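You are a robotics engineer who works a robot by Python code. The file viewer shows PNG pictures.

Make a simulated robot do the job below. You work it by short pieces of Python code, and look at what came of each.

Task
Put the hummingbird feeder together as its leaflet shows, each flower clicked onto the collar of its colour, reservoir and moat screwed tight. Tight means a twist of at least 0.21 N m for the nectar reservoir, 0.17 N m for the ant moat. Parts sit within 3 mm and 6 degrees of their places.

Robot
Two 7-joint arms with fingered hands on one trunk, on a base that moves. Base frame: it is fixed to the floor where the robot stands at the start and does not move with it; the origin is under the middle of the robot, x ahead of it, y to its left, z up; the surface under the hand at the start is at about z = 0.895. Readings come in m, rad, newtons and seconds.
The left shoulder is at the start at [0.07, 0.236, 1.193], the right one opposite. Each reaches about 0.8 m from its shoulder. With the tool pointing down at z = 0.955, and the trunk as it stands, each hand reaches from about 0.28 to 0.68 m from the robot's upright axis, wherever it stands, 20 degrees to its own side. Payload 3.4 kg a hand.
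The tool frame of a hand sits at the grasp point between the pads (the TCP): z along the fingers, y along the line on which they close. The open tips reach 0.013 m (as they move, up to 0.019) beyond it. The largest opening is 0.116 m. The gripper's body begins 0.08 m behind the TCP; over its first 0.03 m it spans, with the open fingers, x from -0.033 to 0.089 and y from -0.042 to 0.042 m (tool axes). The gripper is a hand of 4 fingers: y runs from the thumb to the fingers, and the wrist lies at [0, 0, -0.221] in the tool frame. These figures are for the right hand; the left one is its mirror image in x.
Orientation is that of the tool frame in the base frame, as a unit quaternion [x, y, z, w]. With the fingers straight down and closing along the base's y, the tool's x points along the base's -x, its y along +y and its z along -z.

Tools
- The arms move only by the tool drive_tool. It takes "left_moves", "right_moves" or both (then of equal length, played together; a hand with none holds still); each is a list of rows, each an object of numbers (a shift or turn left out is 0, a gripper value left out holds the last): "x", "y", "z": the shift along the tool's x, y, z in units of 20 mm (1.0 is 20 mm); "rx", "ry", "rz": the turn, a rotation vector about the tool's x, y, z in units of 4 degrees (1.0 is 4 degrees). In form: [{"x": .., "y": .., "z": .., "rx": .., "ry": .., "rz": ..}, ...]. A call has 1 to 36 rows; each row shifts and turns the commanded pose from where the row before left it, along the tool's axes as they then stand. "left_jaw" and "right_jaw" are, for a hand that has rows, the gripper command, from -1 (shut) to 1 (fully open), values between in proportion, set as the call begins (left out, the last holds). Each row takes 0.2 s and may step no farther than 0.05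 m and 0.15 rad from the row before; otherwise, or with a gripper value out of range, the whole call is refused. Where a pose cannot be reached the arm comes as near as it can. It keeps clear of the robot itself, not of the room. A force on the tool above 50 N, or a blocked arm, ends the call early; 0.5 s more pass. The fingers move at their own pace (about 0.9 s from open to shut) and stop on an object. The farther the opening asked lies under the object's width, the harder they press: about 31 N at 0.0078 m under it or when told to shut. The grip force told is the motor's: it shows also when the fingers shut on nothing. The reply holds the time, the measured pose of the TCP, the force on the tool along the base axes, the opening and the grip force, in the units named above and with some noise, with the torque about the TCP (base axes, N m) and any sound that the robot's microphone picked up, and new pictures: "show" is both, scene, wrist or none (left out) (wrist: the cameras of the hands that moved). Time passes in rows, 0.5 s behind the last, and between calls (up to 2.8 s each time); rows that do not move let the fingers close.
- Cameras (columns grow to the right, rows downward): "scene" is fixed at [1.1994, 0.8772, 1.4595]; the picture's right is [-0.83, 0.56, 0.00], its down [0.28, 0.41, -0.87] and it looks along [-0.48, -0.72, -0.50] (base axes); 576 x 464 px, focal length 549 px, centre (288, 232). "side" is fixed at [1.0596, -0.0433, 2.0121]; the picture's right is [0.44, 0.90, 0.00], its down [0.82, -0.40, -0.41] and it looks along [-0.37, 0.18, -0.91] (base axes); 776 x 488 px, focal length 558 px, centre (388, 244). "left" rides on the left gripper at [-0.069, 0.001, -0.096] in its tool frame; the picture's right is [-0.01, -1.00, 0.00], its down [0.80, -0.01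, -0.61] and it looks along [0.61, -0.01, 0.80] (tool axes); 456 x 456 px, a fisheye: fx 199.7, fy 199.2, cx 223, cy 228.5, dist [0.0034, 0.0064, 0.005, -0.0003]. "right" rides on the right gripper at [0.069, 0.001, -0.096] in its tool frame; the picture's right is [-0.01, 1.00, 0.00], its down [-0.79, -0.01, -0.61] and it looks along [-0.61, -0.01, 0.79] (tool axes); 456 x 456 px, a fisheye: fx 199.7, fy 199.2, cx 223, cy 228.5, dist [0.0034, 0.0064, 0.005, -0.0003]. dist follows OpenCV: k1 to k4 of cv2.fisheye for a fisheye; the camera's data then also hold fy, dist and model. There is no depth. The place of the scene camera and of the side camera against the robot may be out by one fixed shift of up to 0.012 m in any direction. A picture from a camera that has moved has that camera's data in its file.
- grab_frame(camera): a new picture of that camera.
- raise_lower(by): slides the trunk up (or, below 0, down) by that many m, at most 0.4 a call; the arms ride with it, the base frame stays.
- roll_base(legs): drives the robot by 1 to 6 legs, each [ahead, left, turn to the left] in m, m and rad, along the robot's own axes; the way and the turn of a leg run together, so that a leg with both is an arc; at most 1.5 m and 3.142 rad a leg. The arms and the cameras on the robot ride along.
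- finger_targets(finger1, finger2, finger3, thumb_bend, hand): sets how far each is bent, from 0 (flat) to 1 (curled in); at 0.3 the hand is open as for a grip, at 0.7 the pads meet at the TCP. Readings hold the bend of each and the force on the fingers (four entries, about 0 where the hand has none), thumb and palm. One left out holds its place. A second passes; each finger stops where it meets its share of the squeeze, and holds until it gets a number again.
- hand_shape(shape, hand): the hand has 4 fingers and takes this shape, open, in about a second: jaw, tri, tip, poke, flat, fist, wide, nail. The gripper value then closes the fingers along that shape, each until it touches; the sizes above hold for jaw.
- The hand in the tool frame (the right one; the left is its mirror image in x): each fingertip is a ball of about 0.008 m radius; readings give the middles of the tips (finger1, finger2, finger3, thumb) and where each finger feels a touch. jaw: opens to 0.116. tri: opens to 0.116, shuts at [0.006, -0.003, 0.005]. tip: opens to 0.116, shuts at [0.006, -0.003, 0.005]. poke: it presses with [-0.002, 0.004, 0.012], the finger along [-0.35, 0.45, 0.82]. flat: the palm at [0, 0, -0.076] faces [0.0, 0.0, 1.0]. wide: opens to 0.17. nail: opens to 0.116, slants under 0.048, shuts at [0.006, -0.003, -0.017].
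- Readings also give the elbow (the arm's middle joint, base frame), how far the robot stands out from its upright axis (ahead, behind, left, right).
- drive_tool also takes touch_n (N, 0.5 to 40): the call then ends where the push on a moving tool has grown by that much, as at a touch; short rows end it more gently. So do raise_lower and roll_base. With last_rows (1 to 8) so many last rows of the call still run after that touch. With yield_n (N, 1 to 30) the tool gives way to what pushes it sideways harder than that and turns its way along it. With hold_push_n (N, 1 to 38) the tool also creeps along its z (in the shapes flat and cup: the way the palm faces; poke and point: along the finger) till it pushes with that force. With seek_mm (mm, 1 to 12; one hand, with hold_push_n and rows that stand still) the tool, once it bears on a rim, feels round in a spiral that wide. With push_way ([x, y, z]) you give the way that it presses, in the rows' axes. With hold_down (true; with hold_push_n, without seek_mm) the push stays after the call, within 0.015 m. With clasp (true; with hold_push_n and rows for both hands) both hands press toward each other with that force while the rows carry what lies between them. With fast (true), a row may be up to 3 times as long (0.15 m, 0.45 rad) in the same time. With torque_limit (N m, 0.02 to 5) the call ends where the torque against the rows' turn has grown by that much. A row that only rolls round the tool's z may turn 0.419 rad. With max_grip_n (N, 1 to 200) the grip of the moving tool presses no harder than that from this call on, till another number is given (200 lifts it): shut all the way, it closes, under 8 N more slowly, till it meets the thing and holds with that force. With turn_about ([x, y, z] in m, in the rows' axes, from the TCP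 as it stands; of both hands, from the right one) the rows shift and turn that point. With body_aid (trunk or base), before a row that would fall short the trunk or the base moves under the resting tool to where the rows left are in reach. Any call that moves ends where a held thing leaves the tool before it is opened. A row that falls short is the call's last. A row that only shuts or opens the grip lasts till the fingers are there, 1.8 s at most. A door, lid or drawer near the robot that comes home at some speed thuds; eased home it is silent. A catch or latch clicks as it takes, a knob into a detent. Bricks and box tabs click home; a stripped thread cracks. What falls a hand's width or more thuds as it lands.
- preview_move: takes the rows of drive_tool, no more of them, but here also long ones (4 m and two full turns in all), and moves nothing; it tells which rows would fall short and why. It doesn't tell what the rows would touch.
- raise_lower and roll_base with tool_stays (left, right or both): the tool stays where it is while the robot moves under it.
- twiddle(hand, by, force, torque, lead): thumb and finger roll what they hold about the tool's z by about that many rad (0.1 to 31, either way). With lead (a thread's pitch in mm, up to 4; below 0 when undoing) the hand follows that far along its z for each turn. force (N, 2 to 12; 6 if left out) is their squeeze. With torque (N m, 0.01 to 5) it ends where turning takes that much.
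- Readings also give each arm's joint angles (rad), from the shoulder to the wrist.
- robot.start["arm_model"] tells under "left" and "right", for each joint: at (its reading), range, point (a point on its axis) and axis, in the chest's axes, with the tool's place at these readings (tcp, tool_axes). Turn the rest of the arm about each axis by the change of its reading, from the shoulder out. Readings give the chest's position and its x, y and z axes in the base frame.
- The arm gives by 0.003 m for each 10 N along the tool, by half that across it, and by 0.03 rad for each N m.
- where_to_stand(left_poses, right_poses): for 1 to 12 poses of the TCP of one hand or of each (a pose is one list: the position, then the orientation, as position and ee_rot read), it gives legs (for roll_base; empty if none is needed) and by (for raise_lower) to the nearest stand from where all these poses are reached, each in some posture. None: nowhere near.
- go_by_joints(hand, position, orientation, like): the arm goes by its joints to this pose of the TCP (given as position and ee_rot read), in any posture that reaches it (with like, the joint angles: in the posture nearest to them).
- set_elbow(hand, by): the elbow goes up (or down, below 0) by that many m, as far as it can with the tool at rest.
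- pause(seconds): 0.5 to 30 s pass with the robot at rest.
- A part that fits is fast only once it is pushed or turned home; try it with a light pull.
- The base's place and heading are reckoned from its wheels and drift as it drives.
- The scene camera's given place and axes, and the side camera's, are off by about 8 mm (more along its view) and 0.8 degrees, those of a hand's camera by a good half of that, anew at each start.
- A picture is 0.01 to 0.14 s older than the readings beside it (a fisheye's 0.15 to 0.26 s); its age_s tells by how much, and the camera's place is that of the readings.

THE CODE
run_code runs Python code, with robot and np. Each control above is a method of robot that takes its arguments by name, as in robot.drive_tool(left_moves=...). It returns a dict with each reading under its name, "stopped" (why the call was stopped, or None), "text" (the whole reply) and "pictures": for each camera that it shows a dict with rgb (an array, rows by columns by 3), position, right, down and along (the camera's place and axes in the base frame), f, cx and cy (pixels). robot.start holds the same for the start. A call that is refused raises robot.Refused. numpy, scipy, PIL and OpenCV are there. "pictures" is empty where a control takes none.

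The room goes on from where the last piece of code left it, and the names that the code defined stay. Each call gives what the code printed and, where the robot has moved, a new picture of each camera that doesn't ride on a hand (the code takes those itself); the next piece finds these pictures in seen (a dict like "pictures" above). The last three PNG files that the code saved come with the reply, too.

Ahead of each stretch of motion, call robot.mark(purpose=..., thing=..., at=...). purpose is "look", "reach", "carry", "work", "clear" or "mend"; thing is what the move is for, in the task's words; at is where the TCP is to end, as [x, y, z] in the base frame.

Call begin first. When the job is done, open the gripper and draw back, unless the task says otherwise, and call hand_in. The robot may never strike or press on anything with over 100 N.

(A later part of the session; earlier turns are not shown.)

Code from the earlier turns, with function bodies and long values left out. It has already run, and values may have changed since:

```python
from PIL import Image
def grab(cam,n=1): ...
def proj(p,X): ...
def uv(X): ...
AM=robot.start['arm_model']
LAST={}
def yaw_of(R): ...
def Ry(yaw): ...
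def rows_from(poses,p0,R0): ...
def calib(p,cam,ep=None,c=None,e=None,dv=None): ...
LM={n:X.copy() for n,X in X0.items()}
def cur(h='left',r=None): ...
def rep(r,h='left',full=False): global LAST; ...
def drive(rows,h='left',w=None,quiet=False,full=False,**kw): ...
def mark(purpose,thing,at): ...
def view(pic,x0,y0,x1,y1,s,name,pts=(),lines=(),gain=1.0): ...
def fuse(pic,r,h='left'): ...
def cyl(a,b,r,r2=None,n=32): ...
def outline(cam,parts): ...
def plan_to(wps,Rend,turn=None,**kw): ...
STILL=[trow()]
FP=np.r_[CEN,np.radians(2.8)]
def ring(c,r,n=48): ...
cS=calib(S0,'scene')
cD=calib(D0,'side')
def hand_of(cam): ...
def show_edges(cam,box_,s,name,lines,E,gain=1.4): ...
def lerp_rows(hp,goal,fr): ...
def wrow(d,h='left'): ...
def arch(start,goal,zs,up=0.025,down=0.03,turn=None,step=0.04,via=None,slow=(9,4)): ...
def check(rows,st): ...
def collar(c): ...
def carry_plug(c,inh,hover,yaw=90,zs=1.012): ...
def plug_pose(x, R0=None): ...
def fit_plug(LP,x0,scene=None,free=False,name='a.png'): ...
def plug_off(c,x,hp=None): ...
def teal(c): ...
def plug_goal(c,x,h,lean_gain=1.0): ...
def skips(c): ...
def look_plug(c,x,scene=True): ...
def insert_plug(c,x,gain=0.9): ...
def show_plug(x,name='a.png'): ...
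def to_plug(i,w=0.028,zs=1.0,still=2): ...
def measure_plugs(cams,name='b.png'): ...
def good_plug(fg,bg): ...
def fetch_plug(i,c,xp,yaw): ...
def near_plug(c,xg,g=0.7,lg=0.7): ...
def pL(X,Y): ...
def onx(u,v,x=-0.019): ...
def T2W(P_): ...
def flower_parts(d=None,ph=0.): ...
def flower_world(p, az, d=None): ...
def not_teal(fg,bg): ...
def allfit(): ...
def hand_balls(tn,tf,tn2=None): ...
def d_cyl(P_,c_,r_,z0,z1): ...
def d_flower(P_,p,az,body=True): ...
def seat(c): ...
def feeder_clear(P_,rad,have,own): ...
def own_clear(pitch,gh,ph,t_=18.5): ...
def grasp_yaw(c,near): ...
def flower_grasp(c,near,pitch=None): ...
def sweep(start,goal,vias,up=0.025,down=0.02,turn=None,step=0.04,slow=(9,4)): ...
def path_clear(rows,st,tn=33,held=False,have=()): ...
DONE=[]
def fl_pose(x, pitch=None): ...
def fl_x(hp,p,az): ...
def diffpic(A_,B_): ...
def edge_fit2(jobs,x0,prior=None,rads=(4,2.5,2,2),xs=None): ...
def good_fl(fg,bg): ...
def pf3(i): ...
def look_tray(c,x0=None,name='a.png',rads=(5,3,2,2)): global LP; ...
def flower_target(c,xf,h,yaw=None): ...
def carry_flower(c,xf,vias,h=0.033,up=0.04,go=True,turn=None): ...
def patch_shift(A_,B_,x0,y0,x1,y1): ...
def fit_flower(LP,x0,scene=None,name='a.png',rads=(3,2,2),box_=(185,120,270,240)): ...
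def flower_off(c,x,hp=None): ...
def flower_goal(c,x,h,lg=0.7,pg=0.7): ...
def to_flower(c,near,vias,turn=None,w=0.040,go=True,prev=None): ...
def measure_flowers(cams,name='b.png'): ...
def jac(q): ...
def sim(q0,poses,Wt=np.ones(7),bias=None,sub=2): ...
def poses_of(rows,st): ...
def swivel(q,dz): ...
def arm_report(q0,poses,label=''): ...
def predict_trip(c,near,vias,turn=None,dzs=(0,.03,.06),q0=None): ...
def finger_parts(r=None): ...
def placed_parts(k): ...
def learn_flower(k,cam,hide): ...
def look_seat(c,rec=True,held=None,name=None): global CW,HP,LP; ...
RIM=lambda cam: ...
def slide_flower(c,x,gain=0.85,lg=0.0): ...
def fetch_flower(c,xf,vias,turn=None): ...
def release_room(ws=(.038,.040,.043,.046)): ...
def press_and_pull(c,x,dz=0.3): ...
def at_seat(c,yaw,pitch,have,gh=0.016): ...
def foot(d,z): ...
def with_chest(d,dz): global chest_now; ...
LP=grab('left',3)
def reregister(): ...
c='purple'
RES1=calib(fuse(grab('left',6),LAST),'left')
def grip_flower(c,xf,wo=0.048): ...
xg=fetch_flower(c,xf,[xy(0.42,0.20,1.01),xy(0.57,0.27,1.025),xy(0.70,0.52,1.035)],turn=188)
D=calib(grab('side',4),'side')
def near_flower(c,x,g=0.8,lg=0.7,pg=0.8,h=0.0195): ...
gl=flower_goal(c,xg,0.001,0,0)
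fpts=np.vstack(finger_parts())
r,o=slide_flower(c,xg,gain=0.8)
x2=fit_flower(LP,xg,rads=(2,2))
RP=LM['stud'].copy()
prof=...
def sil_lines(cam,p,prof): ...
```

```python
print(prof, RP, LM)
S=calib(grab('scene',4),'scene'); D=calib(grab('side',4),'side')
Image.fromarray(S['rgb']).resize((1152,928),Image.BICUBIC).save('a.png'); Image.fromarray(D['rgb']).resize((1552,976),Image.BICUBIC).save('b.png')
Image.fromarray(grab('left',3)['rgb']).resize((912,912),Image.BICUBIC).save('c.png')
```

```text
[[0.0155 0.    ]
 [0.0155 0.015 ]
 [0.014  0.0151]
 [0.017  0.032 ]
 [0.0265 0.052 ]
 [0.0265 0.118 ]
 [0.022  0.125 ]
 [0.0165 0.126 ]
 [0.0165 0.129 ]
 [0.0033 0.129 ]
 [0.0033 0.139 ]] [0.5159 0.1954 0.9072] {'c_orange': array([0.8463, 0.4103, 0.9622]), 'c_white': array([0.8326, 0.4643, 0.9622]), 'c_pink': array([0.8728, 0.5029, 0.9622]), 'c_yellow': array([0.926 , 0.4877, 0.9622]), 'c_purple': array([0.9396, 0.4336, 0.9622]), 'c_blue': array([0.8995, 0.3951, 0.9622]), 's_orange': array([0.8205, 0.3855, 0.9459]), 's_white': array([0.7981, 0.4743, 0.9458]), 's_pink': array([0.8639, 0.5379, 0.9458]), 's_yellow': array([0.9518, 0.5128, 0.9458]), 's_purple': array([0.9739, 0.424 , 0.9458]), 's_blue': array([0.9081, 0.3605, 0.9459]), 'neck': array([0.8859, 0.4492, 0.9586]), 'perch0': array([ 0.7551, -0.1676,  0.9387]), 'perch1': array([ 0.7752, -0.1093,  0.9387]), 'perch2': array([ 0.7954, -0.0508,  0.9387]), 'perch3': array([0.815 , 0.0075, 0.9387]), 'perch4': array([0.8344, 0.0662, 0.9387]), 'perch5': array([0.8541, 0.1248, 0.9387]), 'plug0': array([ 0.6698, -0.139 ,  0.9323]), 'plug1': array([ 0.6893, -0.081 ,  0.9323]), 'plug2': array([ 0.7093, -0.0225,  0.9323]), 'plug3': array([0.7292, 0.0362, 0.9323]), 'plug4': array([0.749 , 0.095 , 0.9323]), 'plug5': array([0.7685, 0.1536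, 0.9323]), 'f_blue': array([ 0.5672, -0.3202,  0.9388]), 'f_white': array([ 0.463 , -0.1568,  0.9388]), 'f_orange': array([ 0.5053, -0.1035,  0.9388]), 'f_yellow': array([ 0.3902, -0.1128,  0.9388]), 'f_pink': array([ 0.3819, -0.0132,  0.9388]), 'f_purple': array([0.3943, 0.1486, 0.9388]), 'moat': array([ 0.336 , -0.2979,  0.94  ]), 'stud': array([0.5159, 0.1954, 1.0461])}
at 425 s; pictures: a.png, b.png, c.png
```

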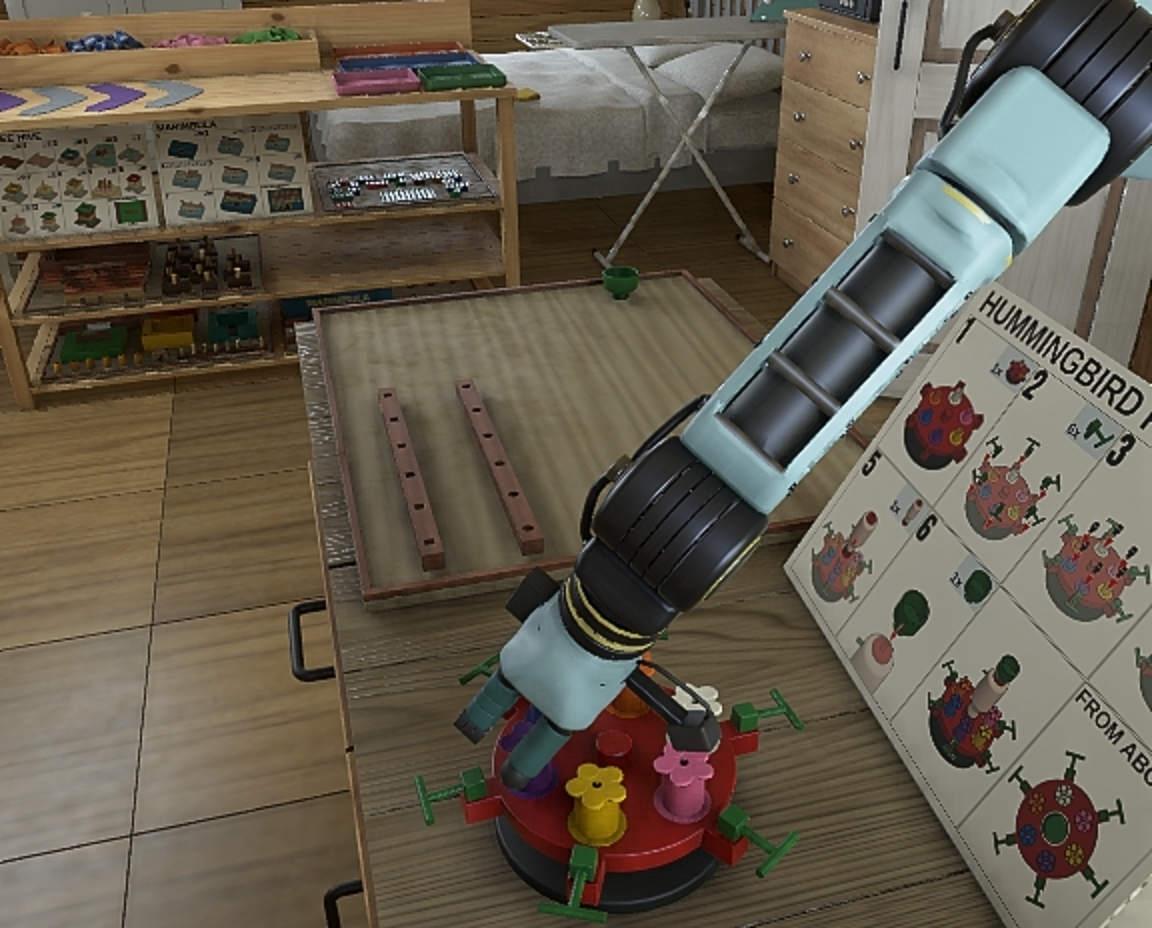

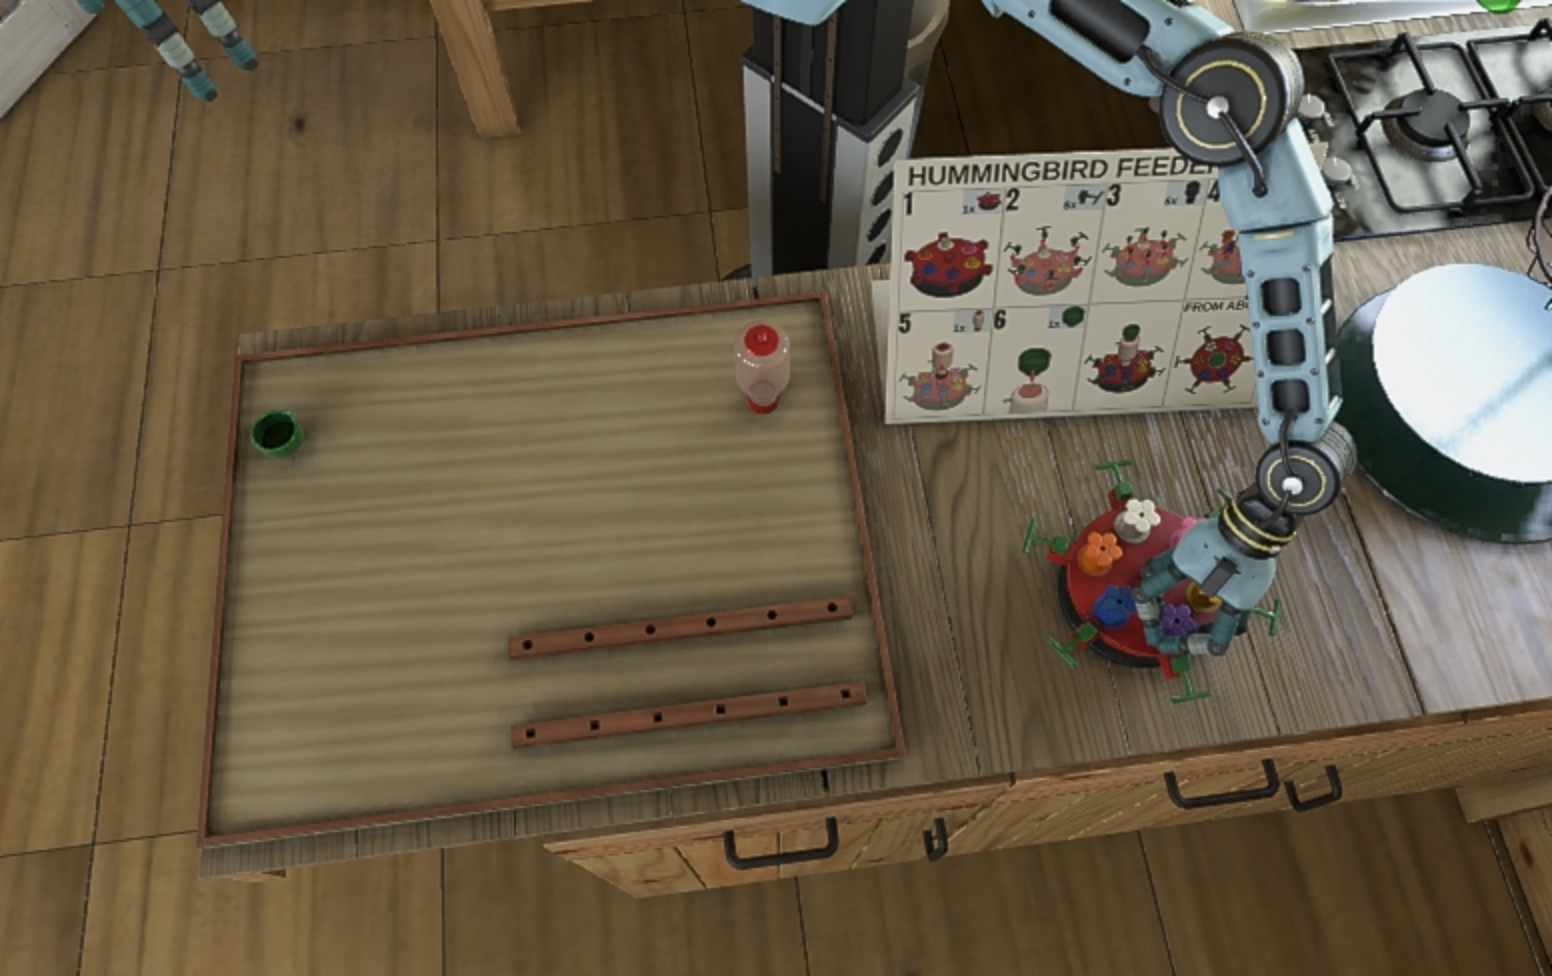

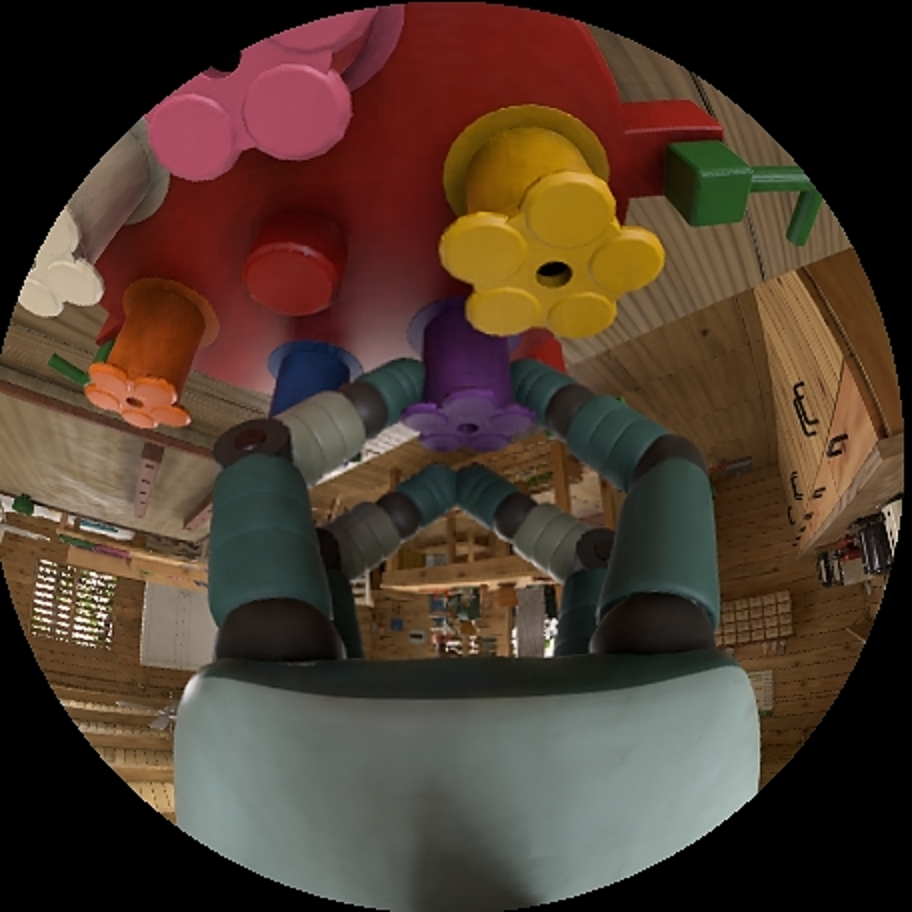

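```python
c='purple'
look_seat(c,rec=False)
print('HP',uv(HP[0]),'cur',uv(cur()[0]))
HP0=HP
for dy in(-1.5,-2.3,-3.0):
    HP=(HP0[0]+HP0[1].apply([0,dy/1000,0]),HP0[1]); print('dy',dy); release_room((.040,.042,.044))
HP=HP0
print(AM['left']['range'])
st=cur(); q0=LAST['left_joint angles']
RP0=RP.copy(); GZ=0.092
for ypick in(134,180,220,260):
    s1=(st[0]+[0,0,.045],st[1]); hov=RP+[0,0,0.18]
    r1=rows_from([(st[0]+[0,0,d],st[1]) for d in(.01,.025,.045)],*st)
    r2=plan_to([s1[0]+(hov-s1[0])*.25+[0,0,.04],s1[0]+(hov-s1[0])*.7+[0,0,.035],hov],Ry(ypick),turn=ypick-134,start=s1,step=.04)
    q=arm_report(q0,poses_of(r1+r2,st),f'to hover {ypick} n={len(r2)}')
    q=arm_report(q,[(hov-[0,0,d],Ry(ypick)) for d in(.02,.04,.06,.088)],'   down')
    g=(RP+[0,0,GZ],Ry(ypick)); e=(np.r_[FP[:2],0.9586+GZ+.01],Ry(ypick+60))
    r3=arch(g,e,1.11,up=.04,down=.03,turn=60)
    q=arm_report(q,poses_of(r3,g),'   carry')
```

```text
seen-read mm [-1.32 -2.14 -0.63] deg [ 0.03 -0.35  0.07] med 0.204 [22, 324, 174, 41]
HP [0.7586 0.7004 0.9753] cur [0.7589 0.7025 0.9764]
dy -1.5
0.04 own 1.4 others (np.float64(2.8), 'blue')
0.042 own 2.3 others (np.float64(2.0), 'blue')
0.044 own 3.3 others (np.float64(1.3), 'blue')
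dy -2.3
0.04 own 2.1 others (np.float64(3.5), 'blue')
0.042 own 3.1 others (np.float64(2.7), 'blue')
0.044 own 4.1 others (np.float64(1.9), 'blue')
dy -3.0
0.04 own 2.0 others (np.float64(4.0), 'blue')
0.042 own 3.0 others (np.float64(3.2), 'blue')
0.044 own 4.0 others (np.float64(2.4), 'blue')
[[-1.15192, 2.96706], [-0.40143, 2.56563], [-2.56563, 2.56563], [0.03491, 2.51327], [-2.86234, 2.86234], [-2.00713, 2.00713], [-3.00197, 3.00197]]
to hover 134 n=14 leaflet 0.106 reservoir 0.231 end q [ 0.11  0.88 -0.26  2.42 -2.13  2.    2.44] elbow [0.431 0.634 1.196] limit margin [1.14 0.36 0.48 0.06 0.74 0.01 0.51]
   down leaflet 0.093 reservoir 0.173 end q [-0.04  0.89 -0.38  2.29 -2.35  1.74  2.35] elbow [0.41  0.654 1.188] limit margin [1.11 1.29 2.18 0.11 0.52 0.07 0.58]
   carry leaflet 0.072 reservoir 0.177 end q [-0.49  1.    0.9   1.32 -2.15  1.73  1.95] elbow [0.392 0.726 1.248] limit margin [0.58 1.24 1.57 0.08 0.53 0.02 0.53]
to hover 180 n=14 leaflet 0.207 reservoir 0.261 end q [-0.65  2.16  0.33  2.42 -1.55  0.96  3.51] elbow [0.49  0.594 1.482] limit margin [ 0.5   0.3   0.48  0.06  1.28  1.02 -0.51]
   down leaflet 0.19 reservoir 0.173 end q [-1.02  2.29  0.35  2.29 -1.83  0.75  3.71] elbow [0.511 0.537 1.447] limit margin [ 0.13  0.27  2.21  0.11  1.03  1.1  -0.71]
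   carry leaflet 0.191 reservoir 0.177 end q [ 0.38  1.91 -1.15  1.32 -0.99  0.99  2.75] elbow [0.432 0.72  1.436] limit margin [ 0.15  0.28  1.42  0.07  1.05  0.91 -0.7 ]
to hover 220 n=14 leaflet 0.207 reservoir 0.261 end q [-0.52  2.62  0.11  2.42 -1.24  0.54  4.1 ] elbow [0.442 0.516 1.564] limit margin [ 0.64 -0.05  0.48  0.06  1.52  1.29 -1.1 ]
   down leaflet 0.19 reservoir 0.173 end q [-0.88  2.87  0.06  2.29 -1.72  0.22  4.64] elbow [0.451 0.415 1.518] limit margin [ 0.27 -0.31  2.46  0.11  1.14  1.54 -1.64]
   carry leaflet 0.191 reservoir 0.177 end q [ 0.09  1.96 -1.02  1.32 -0.8   0.91  3.37] elbow [0.443 0.702 1.453] limit margin [ 0.29 -0.33  1.54  0.07  1.18  1.06 -1.6 ]
to hover 260 n=18 leaflet 0.207 reservoir 0.261 end q [-0.49  3.    0.    2.42 -0.5   0.25  4.2 ] elbow [0.38  0.442 1.596] limit margin [ 0.66 -0.44  0.48  0.05  1.77  1.29 -1.2 ]
   down leaflet 0.19 reservoir 0.173 end q [-0.87  3.13 -0.03  2.29 -0.5  -0.02  4.25] elbow [0.407 0.365 1.525] limit margin [ 0.28 -0.56  2.54  0.11  2.35  1.83 -1.25]
   carry leaflet 0.191 reservoir 0.177 end q [-0.26  2.07 -0.92  1.32 -0.45  0.81  3.89] elbow [0.461 0.667 1.473] limit margin [ 0.29 -0.56  1.59  0.07  2.3   1.15 -1.25]
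at 425 s; pictures: none, as the robot has not moved
```

```python
def to_res(ypick,win=(0,1),zh=0.175,bow=0.0):
    s1=(st[0]+[0,0,.045],st[1]); hov=RP+[0,0,zh]
    r1=rows_from([(st[0]+[0,0,d],st[1]) for d in(.01,.025,.045)],*st)
    dd=hov-s1[0]; n=np.array([-dd[1],dd[0],0]); n/=np.linalg.norm(n)
    m1=s1[0]+dd*.2+n*bow*.6; m1[2]=1.06; m2=s1[0]+dd*.65+n*bow; m2[2]=1.09
    r2=plan_to([m1,m2,hov],Ry(ypick),turn=ypick-134,start=s1,step=.04,yaw_win=win)
    return r1,r2,hov
for bow in (0,0.05):
  for ypick in(60,90,110,134,145,155,165):
    r1,r2,hov=to_res(ypick,bow=bow)
    q=arm_report(q0,poses_of(r1+r2,st),f'bow {bow} to hover {ypick} n={len(r2)}')
    q=arm_report(q,[(hov-[0,0,d],Ry(ypick)) for d in(.02,.04,.06,.083)],'   down')
    for tn in (60,):
        g=(RP+[0,0,GZ],Ry(ypick)); e=(np.r_[FP[:2],0.9586+GZ+.01],Ry(ypick+tn))
        r3=arch(g,e,1.11,up=.04,down=.03,turn=tn)
        q2=arm_report(q,poses_of(r3,g),'   carry')
```

```text
bow 0 to hover 60 n=14 leaflet 0.178 reservoir 0.256 end q [ 0.49  1.24 -0.72  2.42 -1.91  1.65  1.31] elbow [0.479 0.651 1.288] limit margin [1.6  0.42 0.48 0.06 0.95 0.35 1.68]
   down leaflet 0.148 reservoir 0.173 end q [ 0.36  1.18 -0.86  2.29 -2.15  1.49  1.27] elbow [0.468 0.65  1.261] limit margin [1.52 1.33 1.71 0.12 0.71 0.4  1.7 ]
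   carry leaflet 0.15 reservoir 0.177 end q [ 0.51  1.89 -1.22  1.32 -1.06  1.02  0.68] elbow [0.428 0.726 1.428] limit margin [1.52 0.41 1.35 0.08 0.72 0.44 1.67]
bow 0 to hover 90 n=14 leaflet 0.169 reservoir 0.256 end q [ 0.4   1.21 -0.62  2.42 -1.93  1.7   1.82] elbow [0.474 0.651 1.276] limit margin [1.49 0.41 0.48 0.06 0.93 0.31 1.18]
   down leaflet 0.144 reservoir 0.173 end q [ 0.28  1.15 -0.76  2.29 -2.17  1.53  1.76] elbow [0.461 0.652 1.251] limit margin [1.43 1.37 1.8  0.12 0.69 0.35 1.2 ]
   carry leaflet 0.145 reservoir 0.177 end q [ 0.43  1.9  -1.18  1.32 -1.02  1.    1.19] elbow [0.43  0.723 1.433] limit margin [1.41 0.38 1.39 0.07 0.7  0.4  1.15]
bow 0 to hover 110 n=14 leaflet 0.16 reservoir 0.256 end q [ 0.33  1.16 -0.54  2.42 -1.96  1.74  2.15] elbow [0.469 0.65  1.263] limit margin [1.39 0.4  0.48 0.06 0.9  0.27 0.85]
   down leaflet 0.139 reservoir 0.173 end q [ 0.2   1.11 -0.68  2.29 -2.2   1.56  2.09] elbow [0.454 0.654 1.241] limit margin [1.36 1.41 1.88 0.12 0.67 0.31 0.87]
   carry leaflet 0.141 reservoir 0.177 end q [ 0.37  1.91 -1.15  1.32 -0.99  0.99  1.53] elbow [0.432 0.72  1.436] limit margin [1.27 0.35 1.42 0.07 0.68 0.36 0.8 ]
bow 0 to hover 134 n=14 leaflet 0.141 reservoir 0.246 end q [ 0.22  1.07 -0.42  2.42 -2.02  1.83  2.53] elbow [0.457 0.647 1.238] limit margin [1.23 0.38 0.48 0.06 0.84 0.18 0.47]
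   down leaflet 0.124 reservoir 0.173 end q [ 0.09  1.04 -0.55  2.29 -2.24  1.63  2.46] elbow [0.439 0.655 1.221] limit margin [1.24 1.44 2.01 0.12 0.62 0.23 0.49]
   carry leaflet 0.071 reservoir 0.177 end q [-0.49  1.    0.9   1.32 -2.15  1.74  1.95] elbow [0.392 0.726 1.248] limit margin [0.58 1.06 1.57 0.07 0.63 0.02 0.4 ]
bow 0 to hover 145 n=14 leaflet 0.116 reservoir 0.234 end q [ 0.13  0.94 -0.31  2.42 -2.1   1.94  2.66] elbow [0.438 0.64  1.208] limit margin [1.12 0.37 0.48 0.06 0.76 0.07 0.34]
   down leaflet 0.103 reservoir 0.173 end q [-0.01  0.93 -0.43  2.29 -2.31  1.71  2.58] elbow [0.419 0.655 1.198] limit margin [1.15 1.34 2.14 0.12 0.55 0.13 0.36]
   carry leaflet 0.081 reservoir 0.177 end q [-0.55  1.02  0.9   1.32 -2.1   1.71  2.16] elbow [0.392 0.731 1.255] limit margin [0.52 1.27 1.56 0.08 0.56 0.06 0.3 ]
bow 0 to hover 155 n=14 leaflet 0.01 reservoir 0.192 end q [ 0.    0.44 -0.08  2.42 -2.54  2.29  2.46] elbow [0.351 0.585 1.122] limit margin [ 0.97  0.36  0.48 -0.04  0.32 -0.48  0.17]
   down leaflet 0.002 reservoir 0.159 end q [-0.18  0.48 -0.15  2.29 -2.66  1.97  2.4 ] elbow [0.326 0.622 1.125] limit margin [ 0.97  0.86  2.42  0.12  0.2  -0.2   0.56]
   carry leaflet 0.0 reservoir 0.161 end q [-0.13  0.83  0.95  1.32 -2.54  1.91  2.13] elbow [0.402 0.68  1.202] limit margin [ 0.96  0.86  1.59  0.08  0.21 -0.34  0.53]
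bow 0 to hover 165 n=14 leaflet 0.207 reservoir 0.256 end q [-1.23  1.84  0.95  2.42 -1.73  1.31  3.23] elbow [0.5   0.635 1.387] limit margin [-0.08  0.35  0.48  0.03  1.1   0.66 -0.23]
   down leaflet 0.19 reservoir 0.173 end q [-1.43  1.97  0.84  2.29 -1.95  1.09  3.31] elbow [0.512 0.603 1.37 ] limit margin [-0.28  0.6   1.65  0.12  0.91  0.75 -0.31]
   carry leaflet 0.154 reservoir 0.177 end q [-1.05  1.18  1.02  1.32 -1.74  1.47  2.59] elbow [0.395 0.753 1.317] limit margin [-0.27  0.61  1.39  0.08  0.92  0.34 -0.3 ]
bow 0.05 to hover 60 n=15 leaflet 0.189 reservoir 0.256 end q [ 0.72  1.3  -0.96  2.42 -1.87  1.58  1.34] elbow [0.486 0.65  1.31 ] limit margin [1.81 0.59 0.48 0.1  1.   0.43 1.67]
   down leaflet 0.157 reservoir 0.173 end q [ 0.58  1.23 -1.1   2.29 -2.1   1.42  1.31] elbow [0.48  0.645 1.282] limit margin [1.73 1.27 1.47 0.12 0.76 0.47 1.67]
   carry leaflet 0.159 reservoir 0.177 end q [ 0.71  1.87 -1.34  1.32 -1.16  1.08  0.71] elbow [0.422 0.734 1.416] limit margin [1.74 0.46 1.23 0.08 0.77 0.52 1.66]
bow 0.05 to hover 90 n=15 leaflet 0.187 reservoir 0.256 end q [ 0.67  1.29 -0.91  2.42 -1.87  1.59  1.86] elbow [0.485 0.65  1.307] limit margin [1.81 0.59 0.48 0.1  0.99 0.42 1.15]
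   down leaflet 0.155 reservoir 0.173 end q [ 0.54  1.22 -1.05  2.29 -2.11  1.43  1.83] elbow [0.478 0.646 1.278] limit margin [1.69 1.28 1.52 0.12 0.75 0.46 1.15]
   carry leaflet 0.157 reservoir 0.177 end q [ 0.67  1.87 -1.31  1.32 -1.14  1.07  1.23] elbow [0.423 0.733 1.419] limit margin [1.7  0.45 1.26 0.08 0.76 0.5  1.14]
bow 0.05 to hover 110 n=15 leaflet 0.186 reservoir 0.256 end q [ 0.64  1.29 -0.88  2.42 -1.88  1.6   2.2 ] elbow [0.484 0.65  1.304] limit margin [1.77 0.59 0.48 0.1  0.98 0.41 0.8 ]
   down leaflet 0.154 reservoir 0.173 end q [ 0.51  1.22 -1.02  2.29 -2.12  1.44  2.17] elbow [0.476 0.646 1.276] limit margin [1.66 1.29 1.55 0.12 0.75 0.45 0.81]
   carry leaflet 0.156 reservoir 0.177 end q [ 0.64  1.88 -1.29  1.32 -1.12  1.06  1.57] elbow [0.424 0.732 1.42 ] limit margin [1.67 0.45 1.27 0.08 0.76 0.49 0.79]
bow 0.05 to hover 134 n=15 leaflet 0.185 reservoir 0.256 end q [ 0.6   1.28 -0.84  2.42 -1.89  1.61  2.62] elbow [0.483 0.65  1.3  ] limit margin [1.73 0.58 0.48 0.1  0.98 0.39 0.39]
   down leaflet 0.153 reservoir 0.173 end q [ 0.47  1.21 -0.97  2.29 -2.12  1.45  2.58] elbow [0.474 0.647 1.272] limit margin [1.62 1.3  1.59 0.12 0.74 0.44 0.39]
   carry leaflet 0.155 reservoir 0.177 end q [ 0.6   1.88 -1.27  1.32 -1.11  1.05  1.99] elbow [0.425 0.73  1.423] limit margin [1.63 0.44 1.29 0.08 0.75 0.48 0.37]
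bow 0.05 to hover 145 n=15 leaflet 0.184 reservoir 0.256 end q [ 0.58  1.27 -0.82  2.42 -1.89  1.62  2.81] elbow [0.482 0.65  1.298] limit margin [1.71 0.58 0.48 0.1  0.97 0.39 0.2 ]
   down leaflet 0.152 reservoir 0.173 end q [ 0.45  1.2  -0.95  2.29 -2.13  1.46  2.77] elbow [0.473 0.648 1.27 ] limit margin [1.6  1.3  1.61 0.12 0.73 0.43 0.2 ]
   carry leaflet 0.154 reservoir 0.177 end q [ 0.58  1.88 -1.26  1.32 -1.1   1.04  2.17] elbow [0.425 0.73  1.424] limit margin [1.61 0.43 1.31 0.08 0.74 0.47 0.18]
bow 0.05 to hover 155 n=15 leaflet 0.183 reservoir 0.256 end q [ 0.56  1.27 -0.8   2.42 -1.89  1.63  2.98] elbow [0.481 0.651 1.296] limit margin [1.68 0.58 0.48 0.1  0.97 0.38 0.02]
   down leaflet 0.151 reservoir 0.173 end q [ 0.43  1.2  -0.93  2.29 -2.13  1.46  2.94] elbow [0.472 0.648 1.268] limit margin [1.58 1.31 1.63 0.12 0.73 0.42 0.03]
   carry leaflet 0.153 reservoir 0.177 end q [ 0.57  1.88 -1.25  1.32 -1.09  1.04  2.35] elbow [0.426 0.729 1.425] limit margin [1.59 0.43 1.32 0.08 0.74 0.47 0.01]
bow 0.05 to hover 165 n=15 leaflet 0.182 reservoir 0.256 end q [ 0.54  1.26 -0.77  2.42 -1.9   1.63  3.15] elbow [0.481 0.651 1.294] limit margin [ 1.66  0.58  0.48  0.1   0.96  0.37 -0.15]
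   down leaflet 0.15 reservoir 0.173 end q [ 0.41  1.19 -0.91  2.29 -2.14  1.47  3.11] elbow [0.471 0.649 1.266] limit margin [ 1.56  1.31  1.65  0.12  0.73  0.41 -0.14]
   carry leaflet 0.152 reservoir 0.177 end q [ 0.55  1.89 -1.24  1.32 -1.08  1.03  2.52] elbow [0.426 0.728 1.426] limit margin [ 1.57  0.42  1.33  0.08  0.74  0.46 -0.17]
at 425 s; pictures: none, as the robot has not moved
```

```python
st=cur(); q0=LAST['left_joint angles']
sh=st[1].apply([0,-.0025,0])
r1=rows_from([(st[0]+sh*.5,st[1]),(st[0]+sh,st[1]),(st[0]+sh+[0,0,.002],st[1])]+[(st[0]+sh+[0,0,d],st[1]) for d in(.008,.018,.032,.048)],*st)
mark('clear','purple flower',st[0]+sh+[0,0,.048])
r=drive(r1,w=0.042)
DONE.append('purple')
assert r['stopped'] is None and np.linalg.norm(r['left_contact_force'])<4
YP=120
s1=cur(); hov=RP+[0,0,0.175]
dd=hov-s1[0]; n=np.array([-dd[1],dd[0],0]); n/=np.linalg.norm(n)
m1=s1[0]+dd*.2+n*.03; m1[2]=1.062; m2=s1[0]+dd*.65+n*.05; m2[2]=1.09
r2=plan_to([m1,m2,hov],Ry(YP),turn=YP-134,start=s1,step=.04)
arm_report(LAST['left_joint angles'],poses_of(r2,s1),'to hover')
check(r2,s1)
# the reservoir once more, before going there
D=calib(grab('side',3),'side'); view(D,340,140,420,230,8,'a.png',lines=sil_lines(D,RP,prof))
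S=calib(grab('scene',3),'scene'); view(S,200,290,420,464,5,'b.png')
print([ (uv(p).round(3)) for p,_ in poses_of(r2,s1)][:4])
```

```text
t=427.0 stop=None uv=[0.7619 0.7033 1.0266] yaw=133.9 tilt=29.7 F=[0.2, 0.1, 0.2] T=[0.01, 0.03, -0.03] w=0.0412 gf=0.1 ff=[0.1, 0.0, 0.0, 0.0, 0.0, 0.0]
   q [1.115, 1.782, -1.883, 1.065, -0.442, 0.724, 0.276] elbow [0.424 0.737 1.377] chest z 1.37
    {"left joints allow a turn about the tool's z of": [3.491, -2.793]}
to hover leaflet 0.184 reservoir 0.256 end q [ 0.59  1.27 -0.82  2.42 -1.89  1.62  2.37] elbow [0.482 0.65  1.298] limit margin [1.71 0.58 0.77 0.1  0.97 0.39 0.63]
[array([0.756, 0.689, 1.033]), array([0.742, 0.66 , 1.046]), array([0.726, 0.628, 1.058]), array([0.707, 0.596, 1.066])]
at 427 s; pictures: scene, side, a.png, b.png
```

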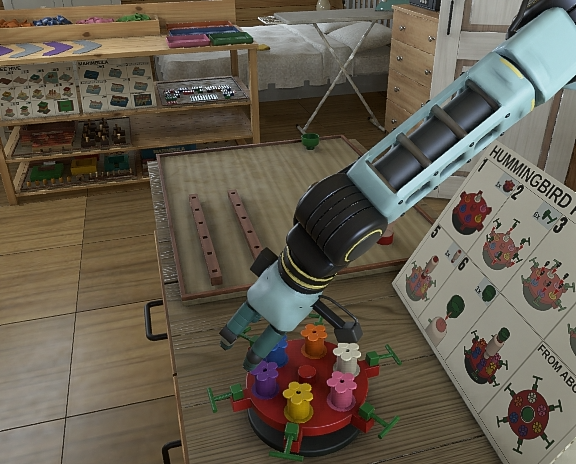

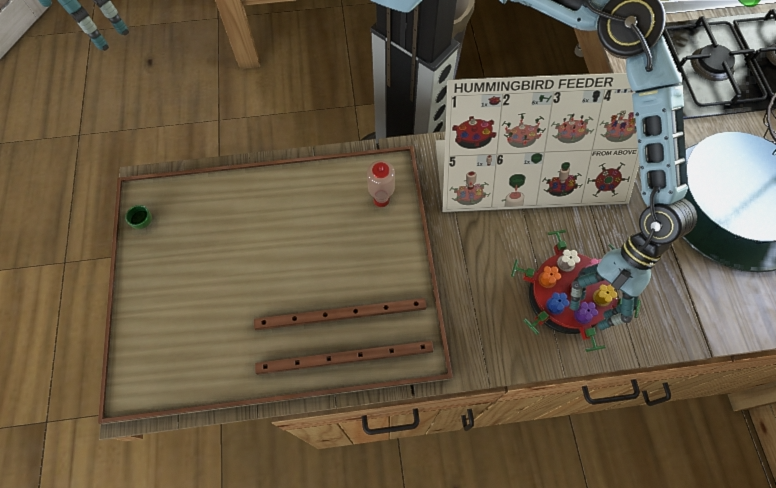

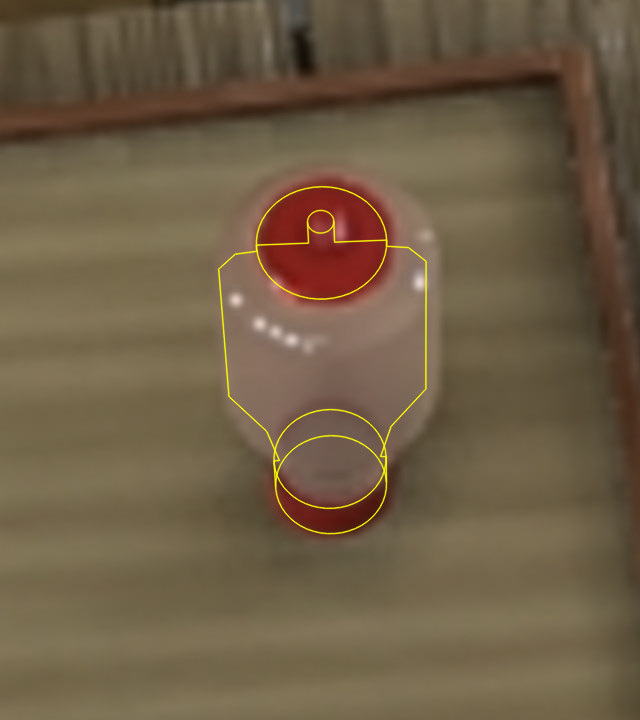

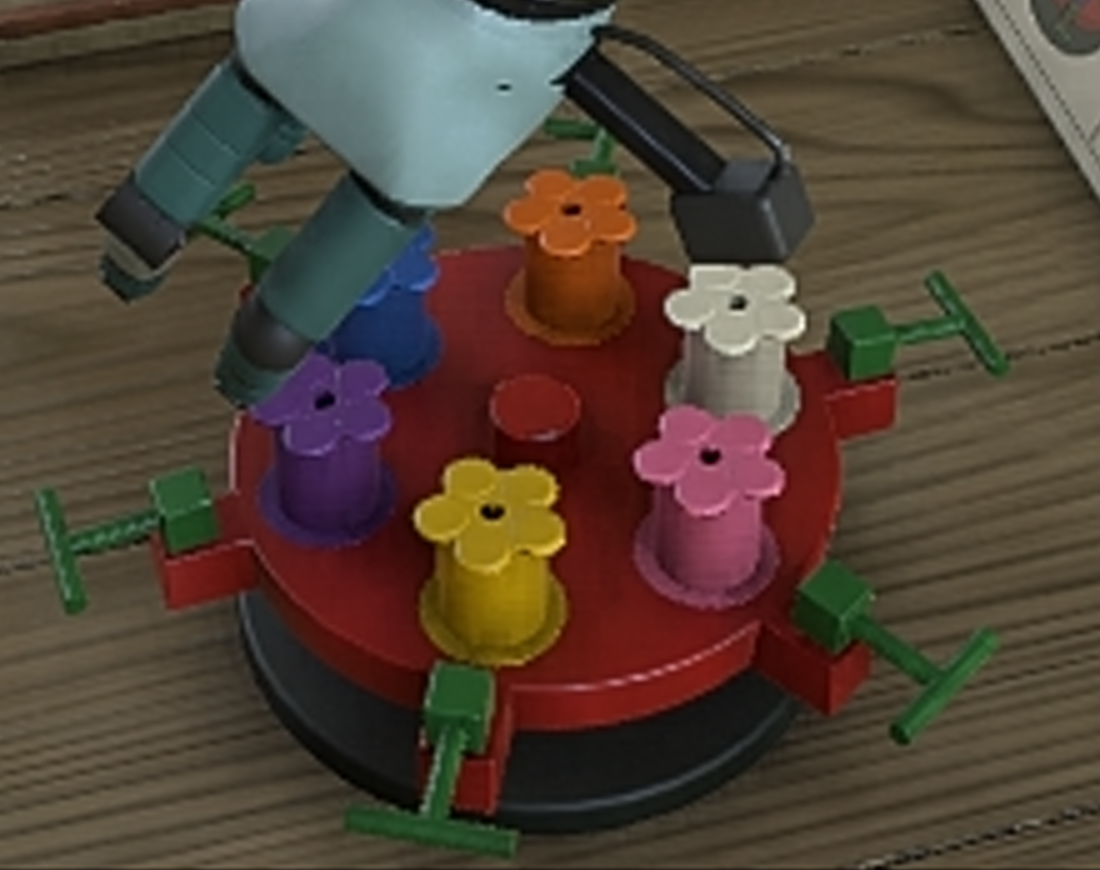

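```python
print([(uv(p).round(3)) for p,_ in poses_of(r2,s1)][4:])
mark('reach','nectar reservoir',hov)
r=drive(r2+STILL,w=0.116)
r=robot.hand_shape(shape='jaw',hand='left'); rep(r)
print(r['left_fingertips'])
LP=grab('left',3); C1=calib(fuse(LP,LAST),'left')
view(C1,100,60,356,316,4,'a.png',lines=sil_lines(C1,RP,prof),gain=1.2)
S=calib(grab('scene',4),'scene'); view(S,350,130,430,260,8,'b.png',lines=sil_lines(S,RP,prof))
view(S,350,130,430,260,8,'c.png')
measure_flowers([S,calib(grab('side',4),'side')],name=None)
```

```text
[array([0.687, 0.565, 1.073]), array([0.666, 0.534, 1.079]), array([0.644, 0.504, 1.084]), array([0.62 , 0.476, 1.088]), array([0.592, 0.45 , 1.09 ]), array([0.562, 0.427, 1.09 ]), array([0.531, 0.406, 1.09 ]), array([0.499, 0.386, 1.088]), array([0.465, 0.368, 1.086]), array([0.439, 0.356, 1.084]), array([0.426, 0.351, 1.082])]
t=431.3 stop=None uv=[0.4249 0.3491 1.0814] yaw=120.3 tilt=0.3 F=[0.4, -0.3, 0.7] T=[-0.03, 0.03, 0.01] w=0.116 gf=0.1 ff=[0.0, 0.1, 0.1, 0.0, 0.1, 0.1]
   q [0.672, 1.299, -0.909, 2.429, -1.878, 1.588, 2.391] elbow [0.486 0.647 1.306] chest z 1.3695
    {"left joints allow a turn about the tool's z of": [5.411, -0.524]}
t=432.2 stop=None uv=[0.4249 0.349  1.0812] yaw=120.3 tilt=0.3 F=[0.3, 0.2, -0.9] T=[-0.02, -0.03, -0.02] w=0.116 gf=0.2 ff=[0.0, 0.0, 0.0, 0.1, 0.0, 0.0]
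   q [0.672, 1.299, -0.909, 2.429, -1.878, 1.588, 2.391] elbow [0.486 0.647 1.306] chest z 1.3695
[[-0.0191, 0.0651, 0.0057], [0.02, 0.0657, 0.0049], [0.0187, -0.0657, 0.0056], [-0.0183, -0.0658, 0.0045]]
yellow off mm [ 0.1  -0.52  1.26] deg [-0.6 -1.2 -0.6] [89, 49]
pink off mm [0.36 0.16 1.29] deg [-0.5 -0.2 -0.2] [92, 38]
white off mm [ 0.16 -0.13  1.33] deg [-0.4 -1.1 -0. ] [67, 35]
orange off mm [-0.12  0.44  1.26] deg [ 0.  -0.4 -1. ] [78, 41]
blue off mm [ 0.22 -0.29  1.04] deg [-1.  -1.4  0.9] [69, 43]
purple off mm [0.07 0.17 1.61] deg [-0.8 -0.5  0.3] [86, 49]
at 432 s; pictures: scene, side, a.png, b.png, c.png
```

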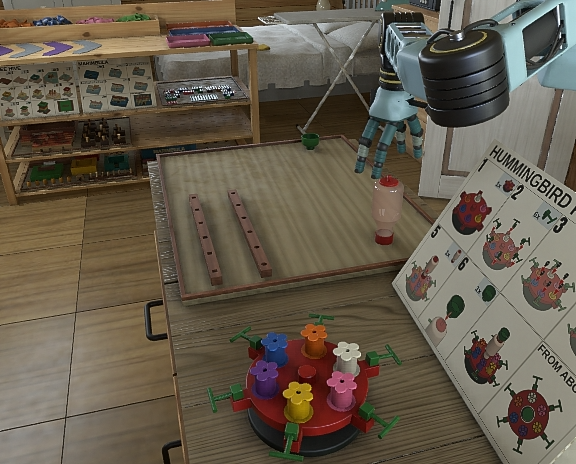

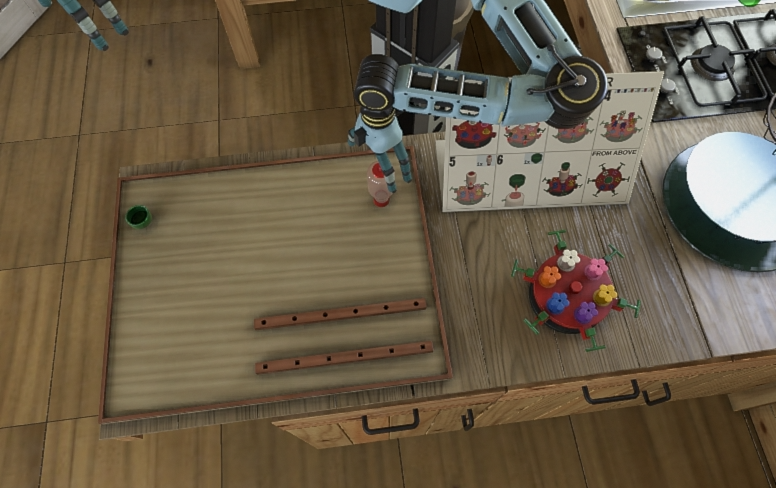

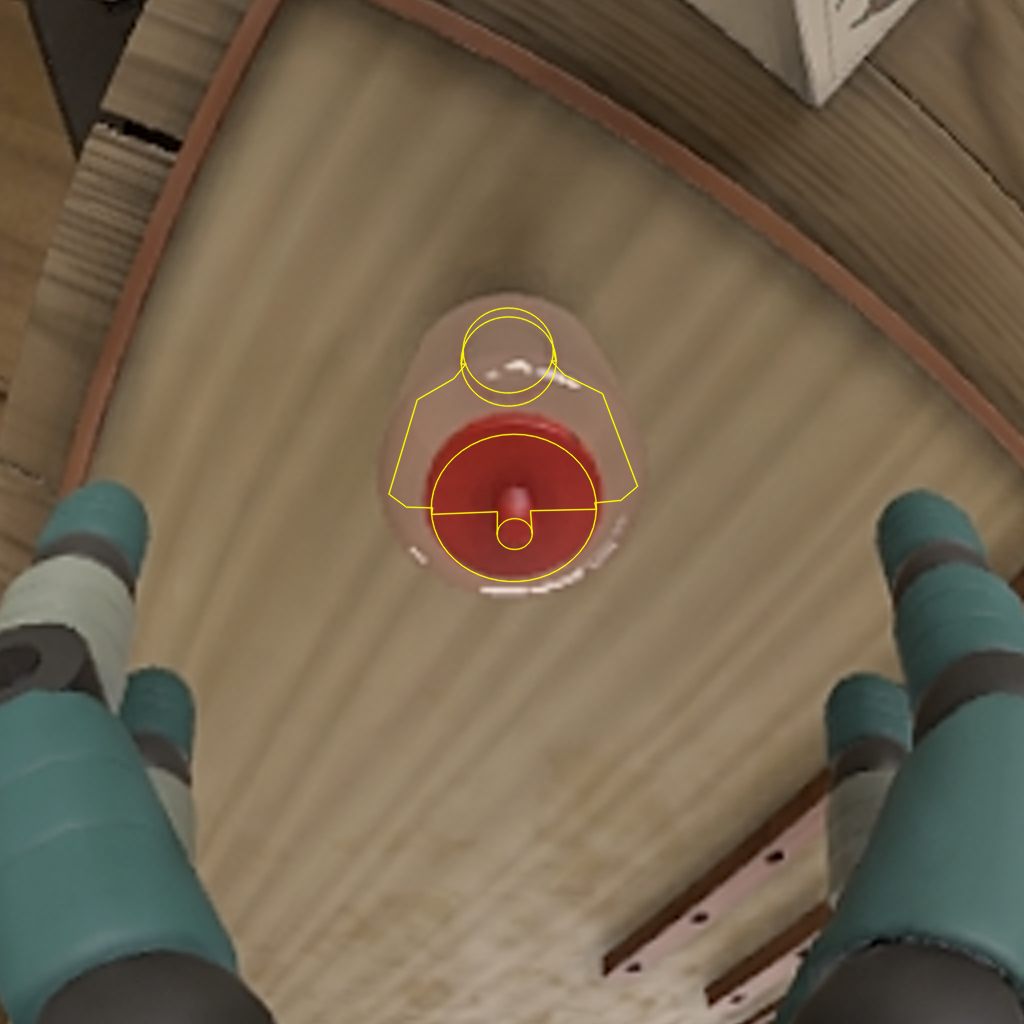

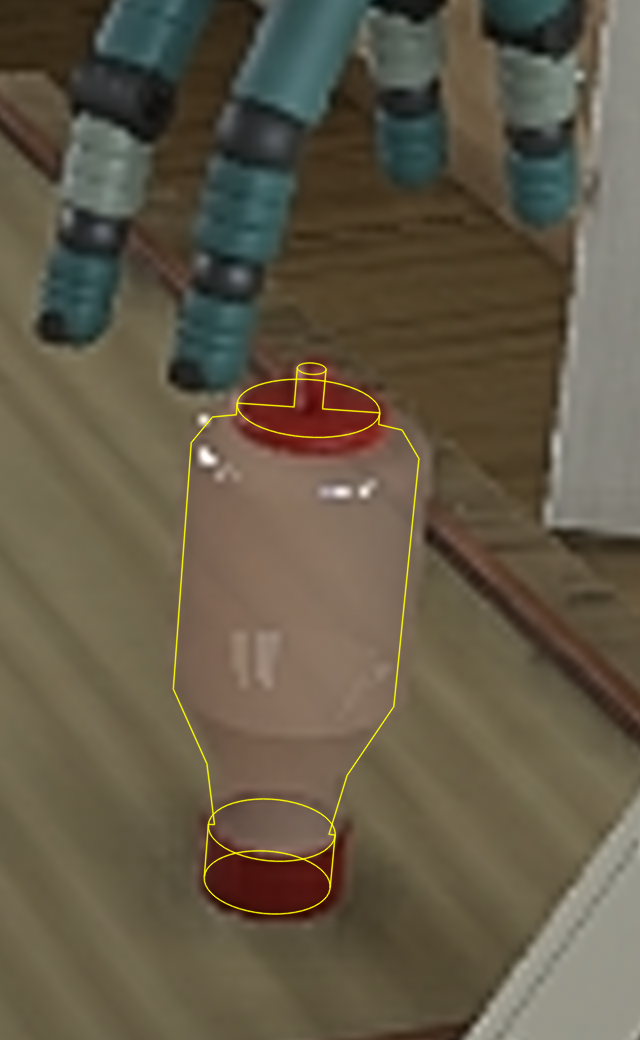

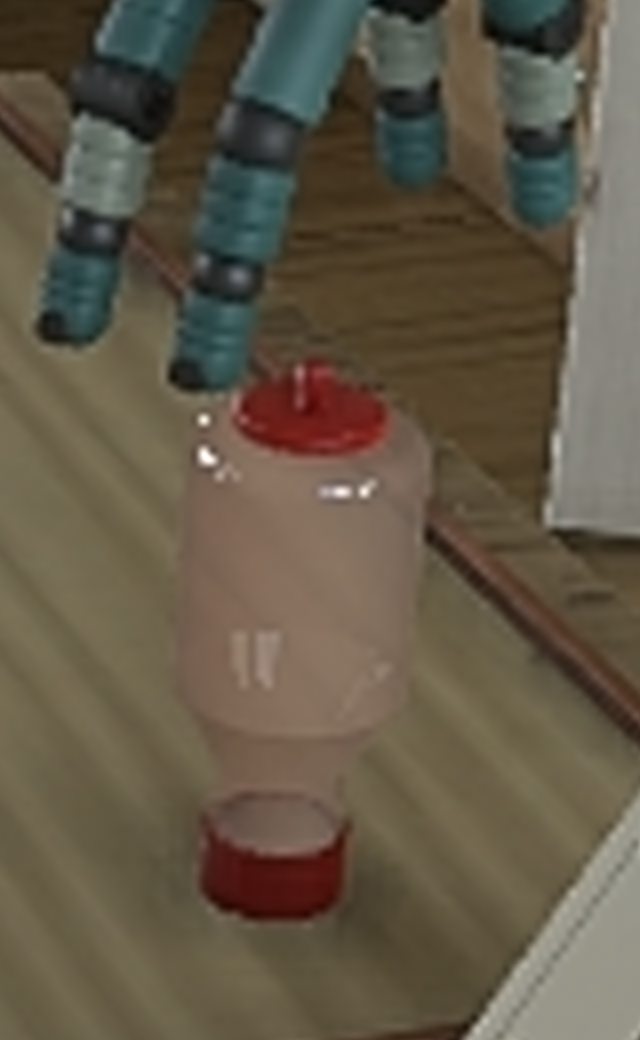

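```python
def res_red(x):  # x: dx,dy,rn,hn,rc,zc0,zc1,rs,zs
    p=RP+[x[0],x[1],0]
    return [cyl(p,p+[0,0,x[3]],x[2],n=48)],[cyl(p+[0,0,x[5]],p+[0,0,x[6]],x[4],n=48),cyl(p+[0,0,x[6]],p+[0,0,x[8]],x[7],n=24)]
def redish(c): return (c[...,0]>1.75*c[...,1])&(c[...,0]>1.75*c[...,2])&(c[...,0]>35)
def g_red(fg,bg): return redish(fg)&~redish(bg)&~teal(bg)
g_red.W=[[1,-1,0],[0,0,0],[0,0,0]]
view(RES1,*(np.r_[proj(RES1,RP+[0,0,.07])-60,proj(RES1,RP+[0,0,.07])+60].round()),8,'c.png',gain=1.3)
x0=np.array([0,0,.0173,.016,.0173,.125,.129,.0033,.14, 0,0,0, 0,0,0])
def mk(k,which):
    def pf(x):
        n_,c_=res_red(x); parts=(n_ if 'n' in which else [])+(c_ if 'c' in which else [])
        return [V_+(0 if k is None else x[k:k+3]) for V_ in parts]
    return pf
jobs=[(S,mk(None,'nc'),g_red,[]),(C1,mk(9,'c'),g_red,[]),(RES1,mk(12,'nc'),g_red,[]),(cS,mk(None,'nc'),g_red,[])]
x,E,med,sd=edge_fit2(jobs,x0,prior=lambda x:(x-x0)/np.r_[.004,.004,.002,.002,.002,.003,.003,.0005,.003,.004,.004,.0007,.003,.003,.001],rads=(4,3,2,2),xs=np.full(15,1e-3))
print((x*1000).round(2),med,[len(e) for e in E]); print((sd*1000).round(2))
show_edges(C1,(180,120,280,220),9,'a.png',outline(C1,jobs[1][1](x)),E[1],gain=1.2)
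show_edges(S,(350,165,430,255),10,'b.png',outline(S,jobs[0][1](x)),E[0],gain=1.2)
h1=hand_of(C1); pr=RP+[x[0],x[1],0]+x[9:12]
print('reservoir seen from hand',uv(pr),' scene',uv(RP+[x[0],x[1],0]),'hand',uv(h1[0]),uv(cur()[0]))
```

```text
[ -0.52   0.97  17.39  16.37  17.08 125.17 128.66   2.9  139.67  -0.52   3.6    6.3   -0.78  -0.96   1.84] 0.07175278655796546 [76, 136, 147, 77]
[0.16 0.17 0.06 2.07 0.1  0.15 0.15 0.07 0.17 0.19 0.39 0.78 0.16 0.19 0.13]
reservoir seen from hand [0.4233 0.3549 0.9135]  scene [0.4249 0.3516 0.9072] hand [0.4254 0.3498 1.0809] [0.4249 0.349  1.0812]
at 432 s; pictures: c.png, a.png, b.png
```

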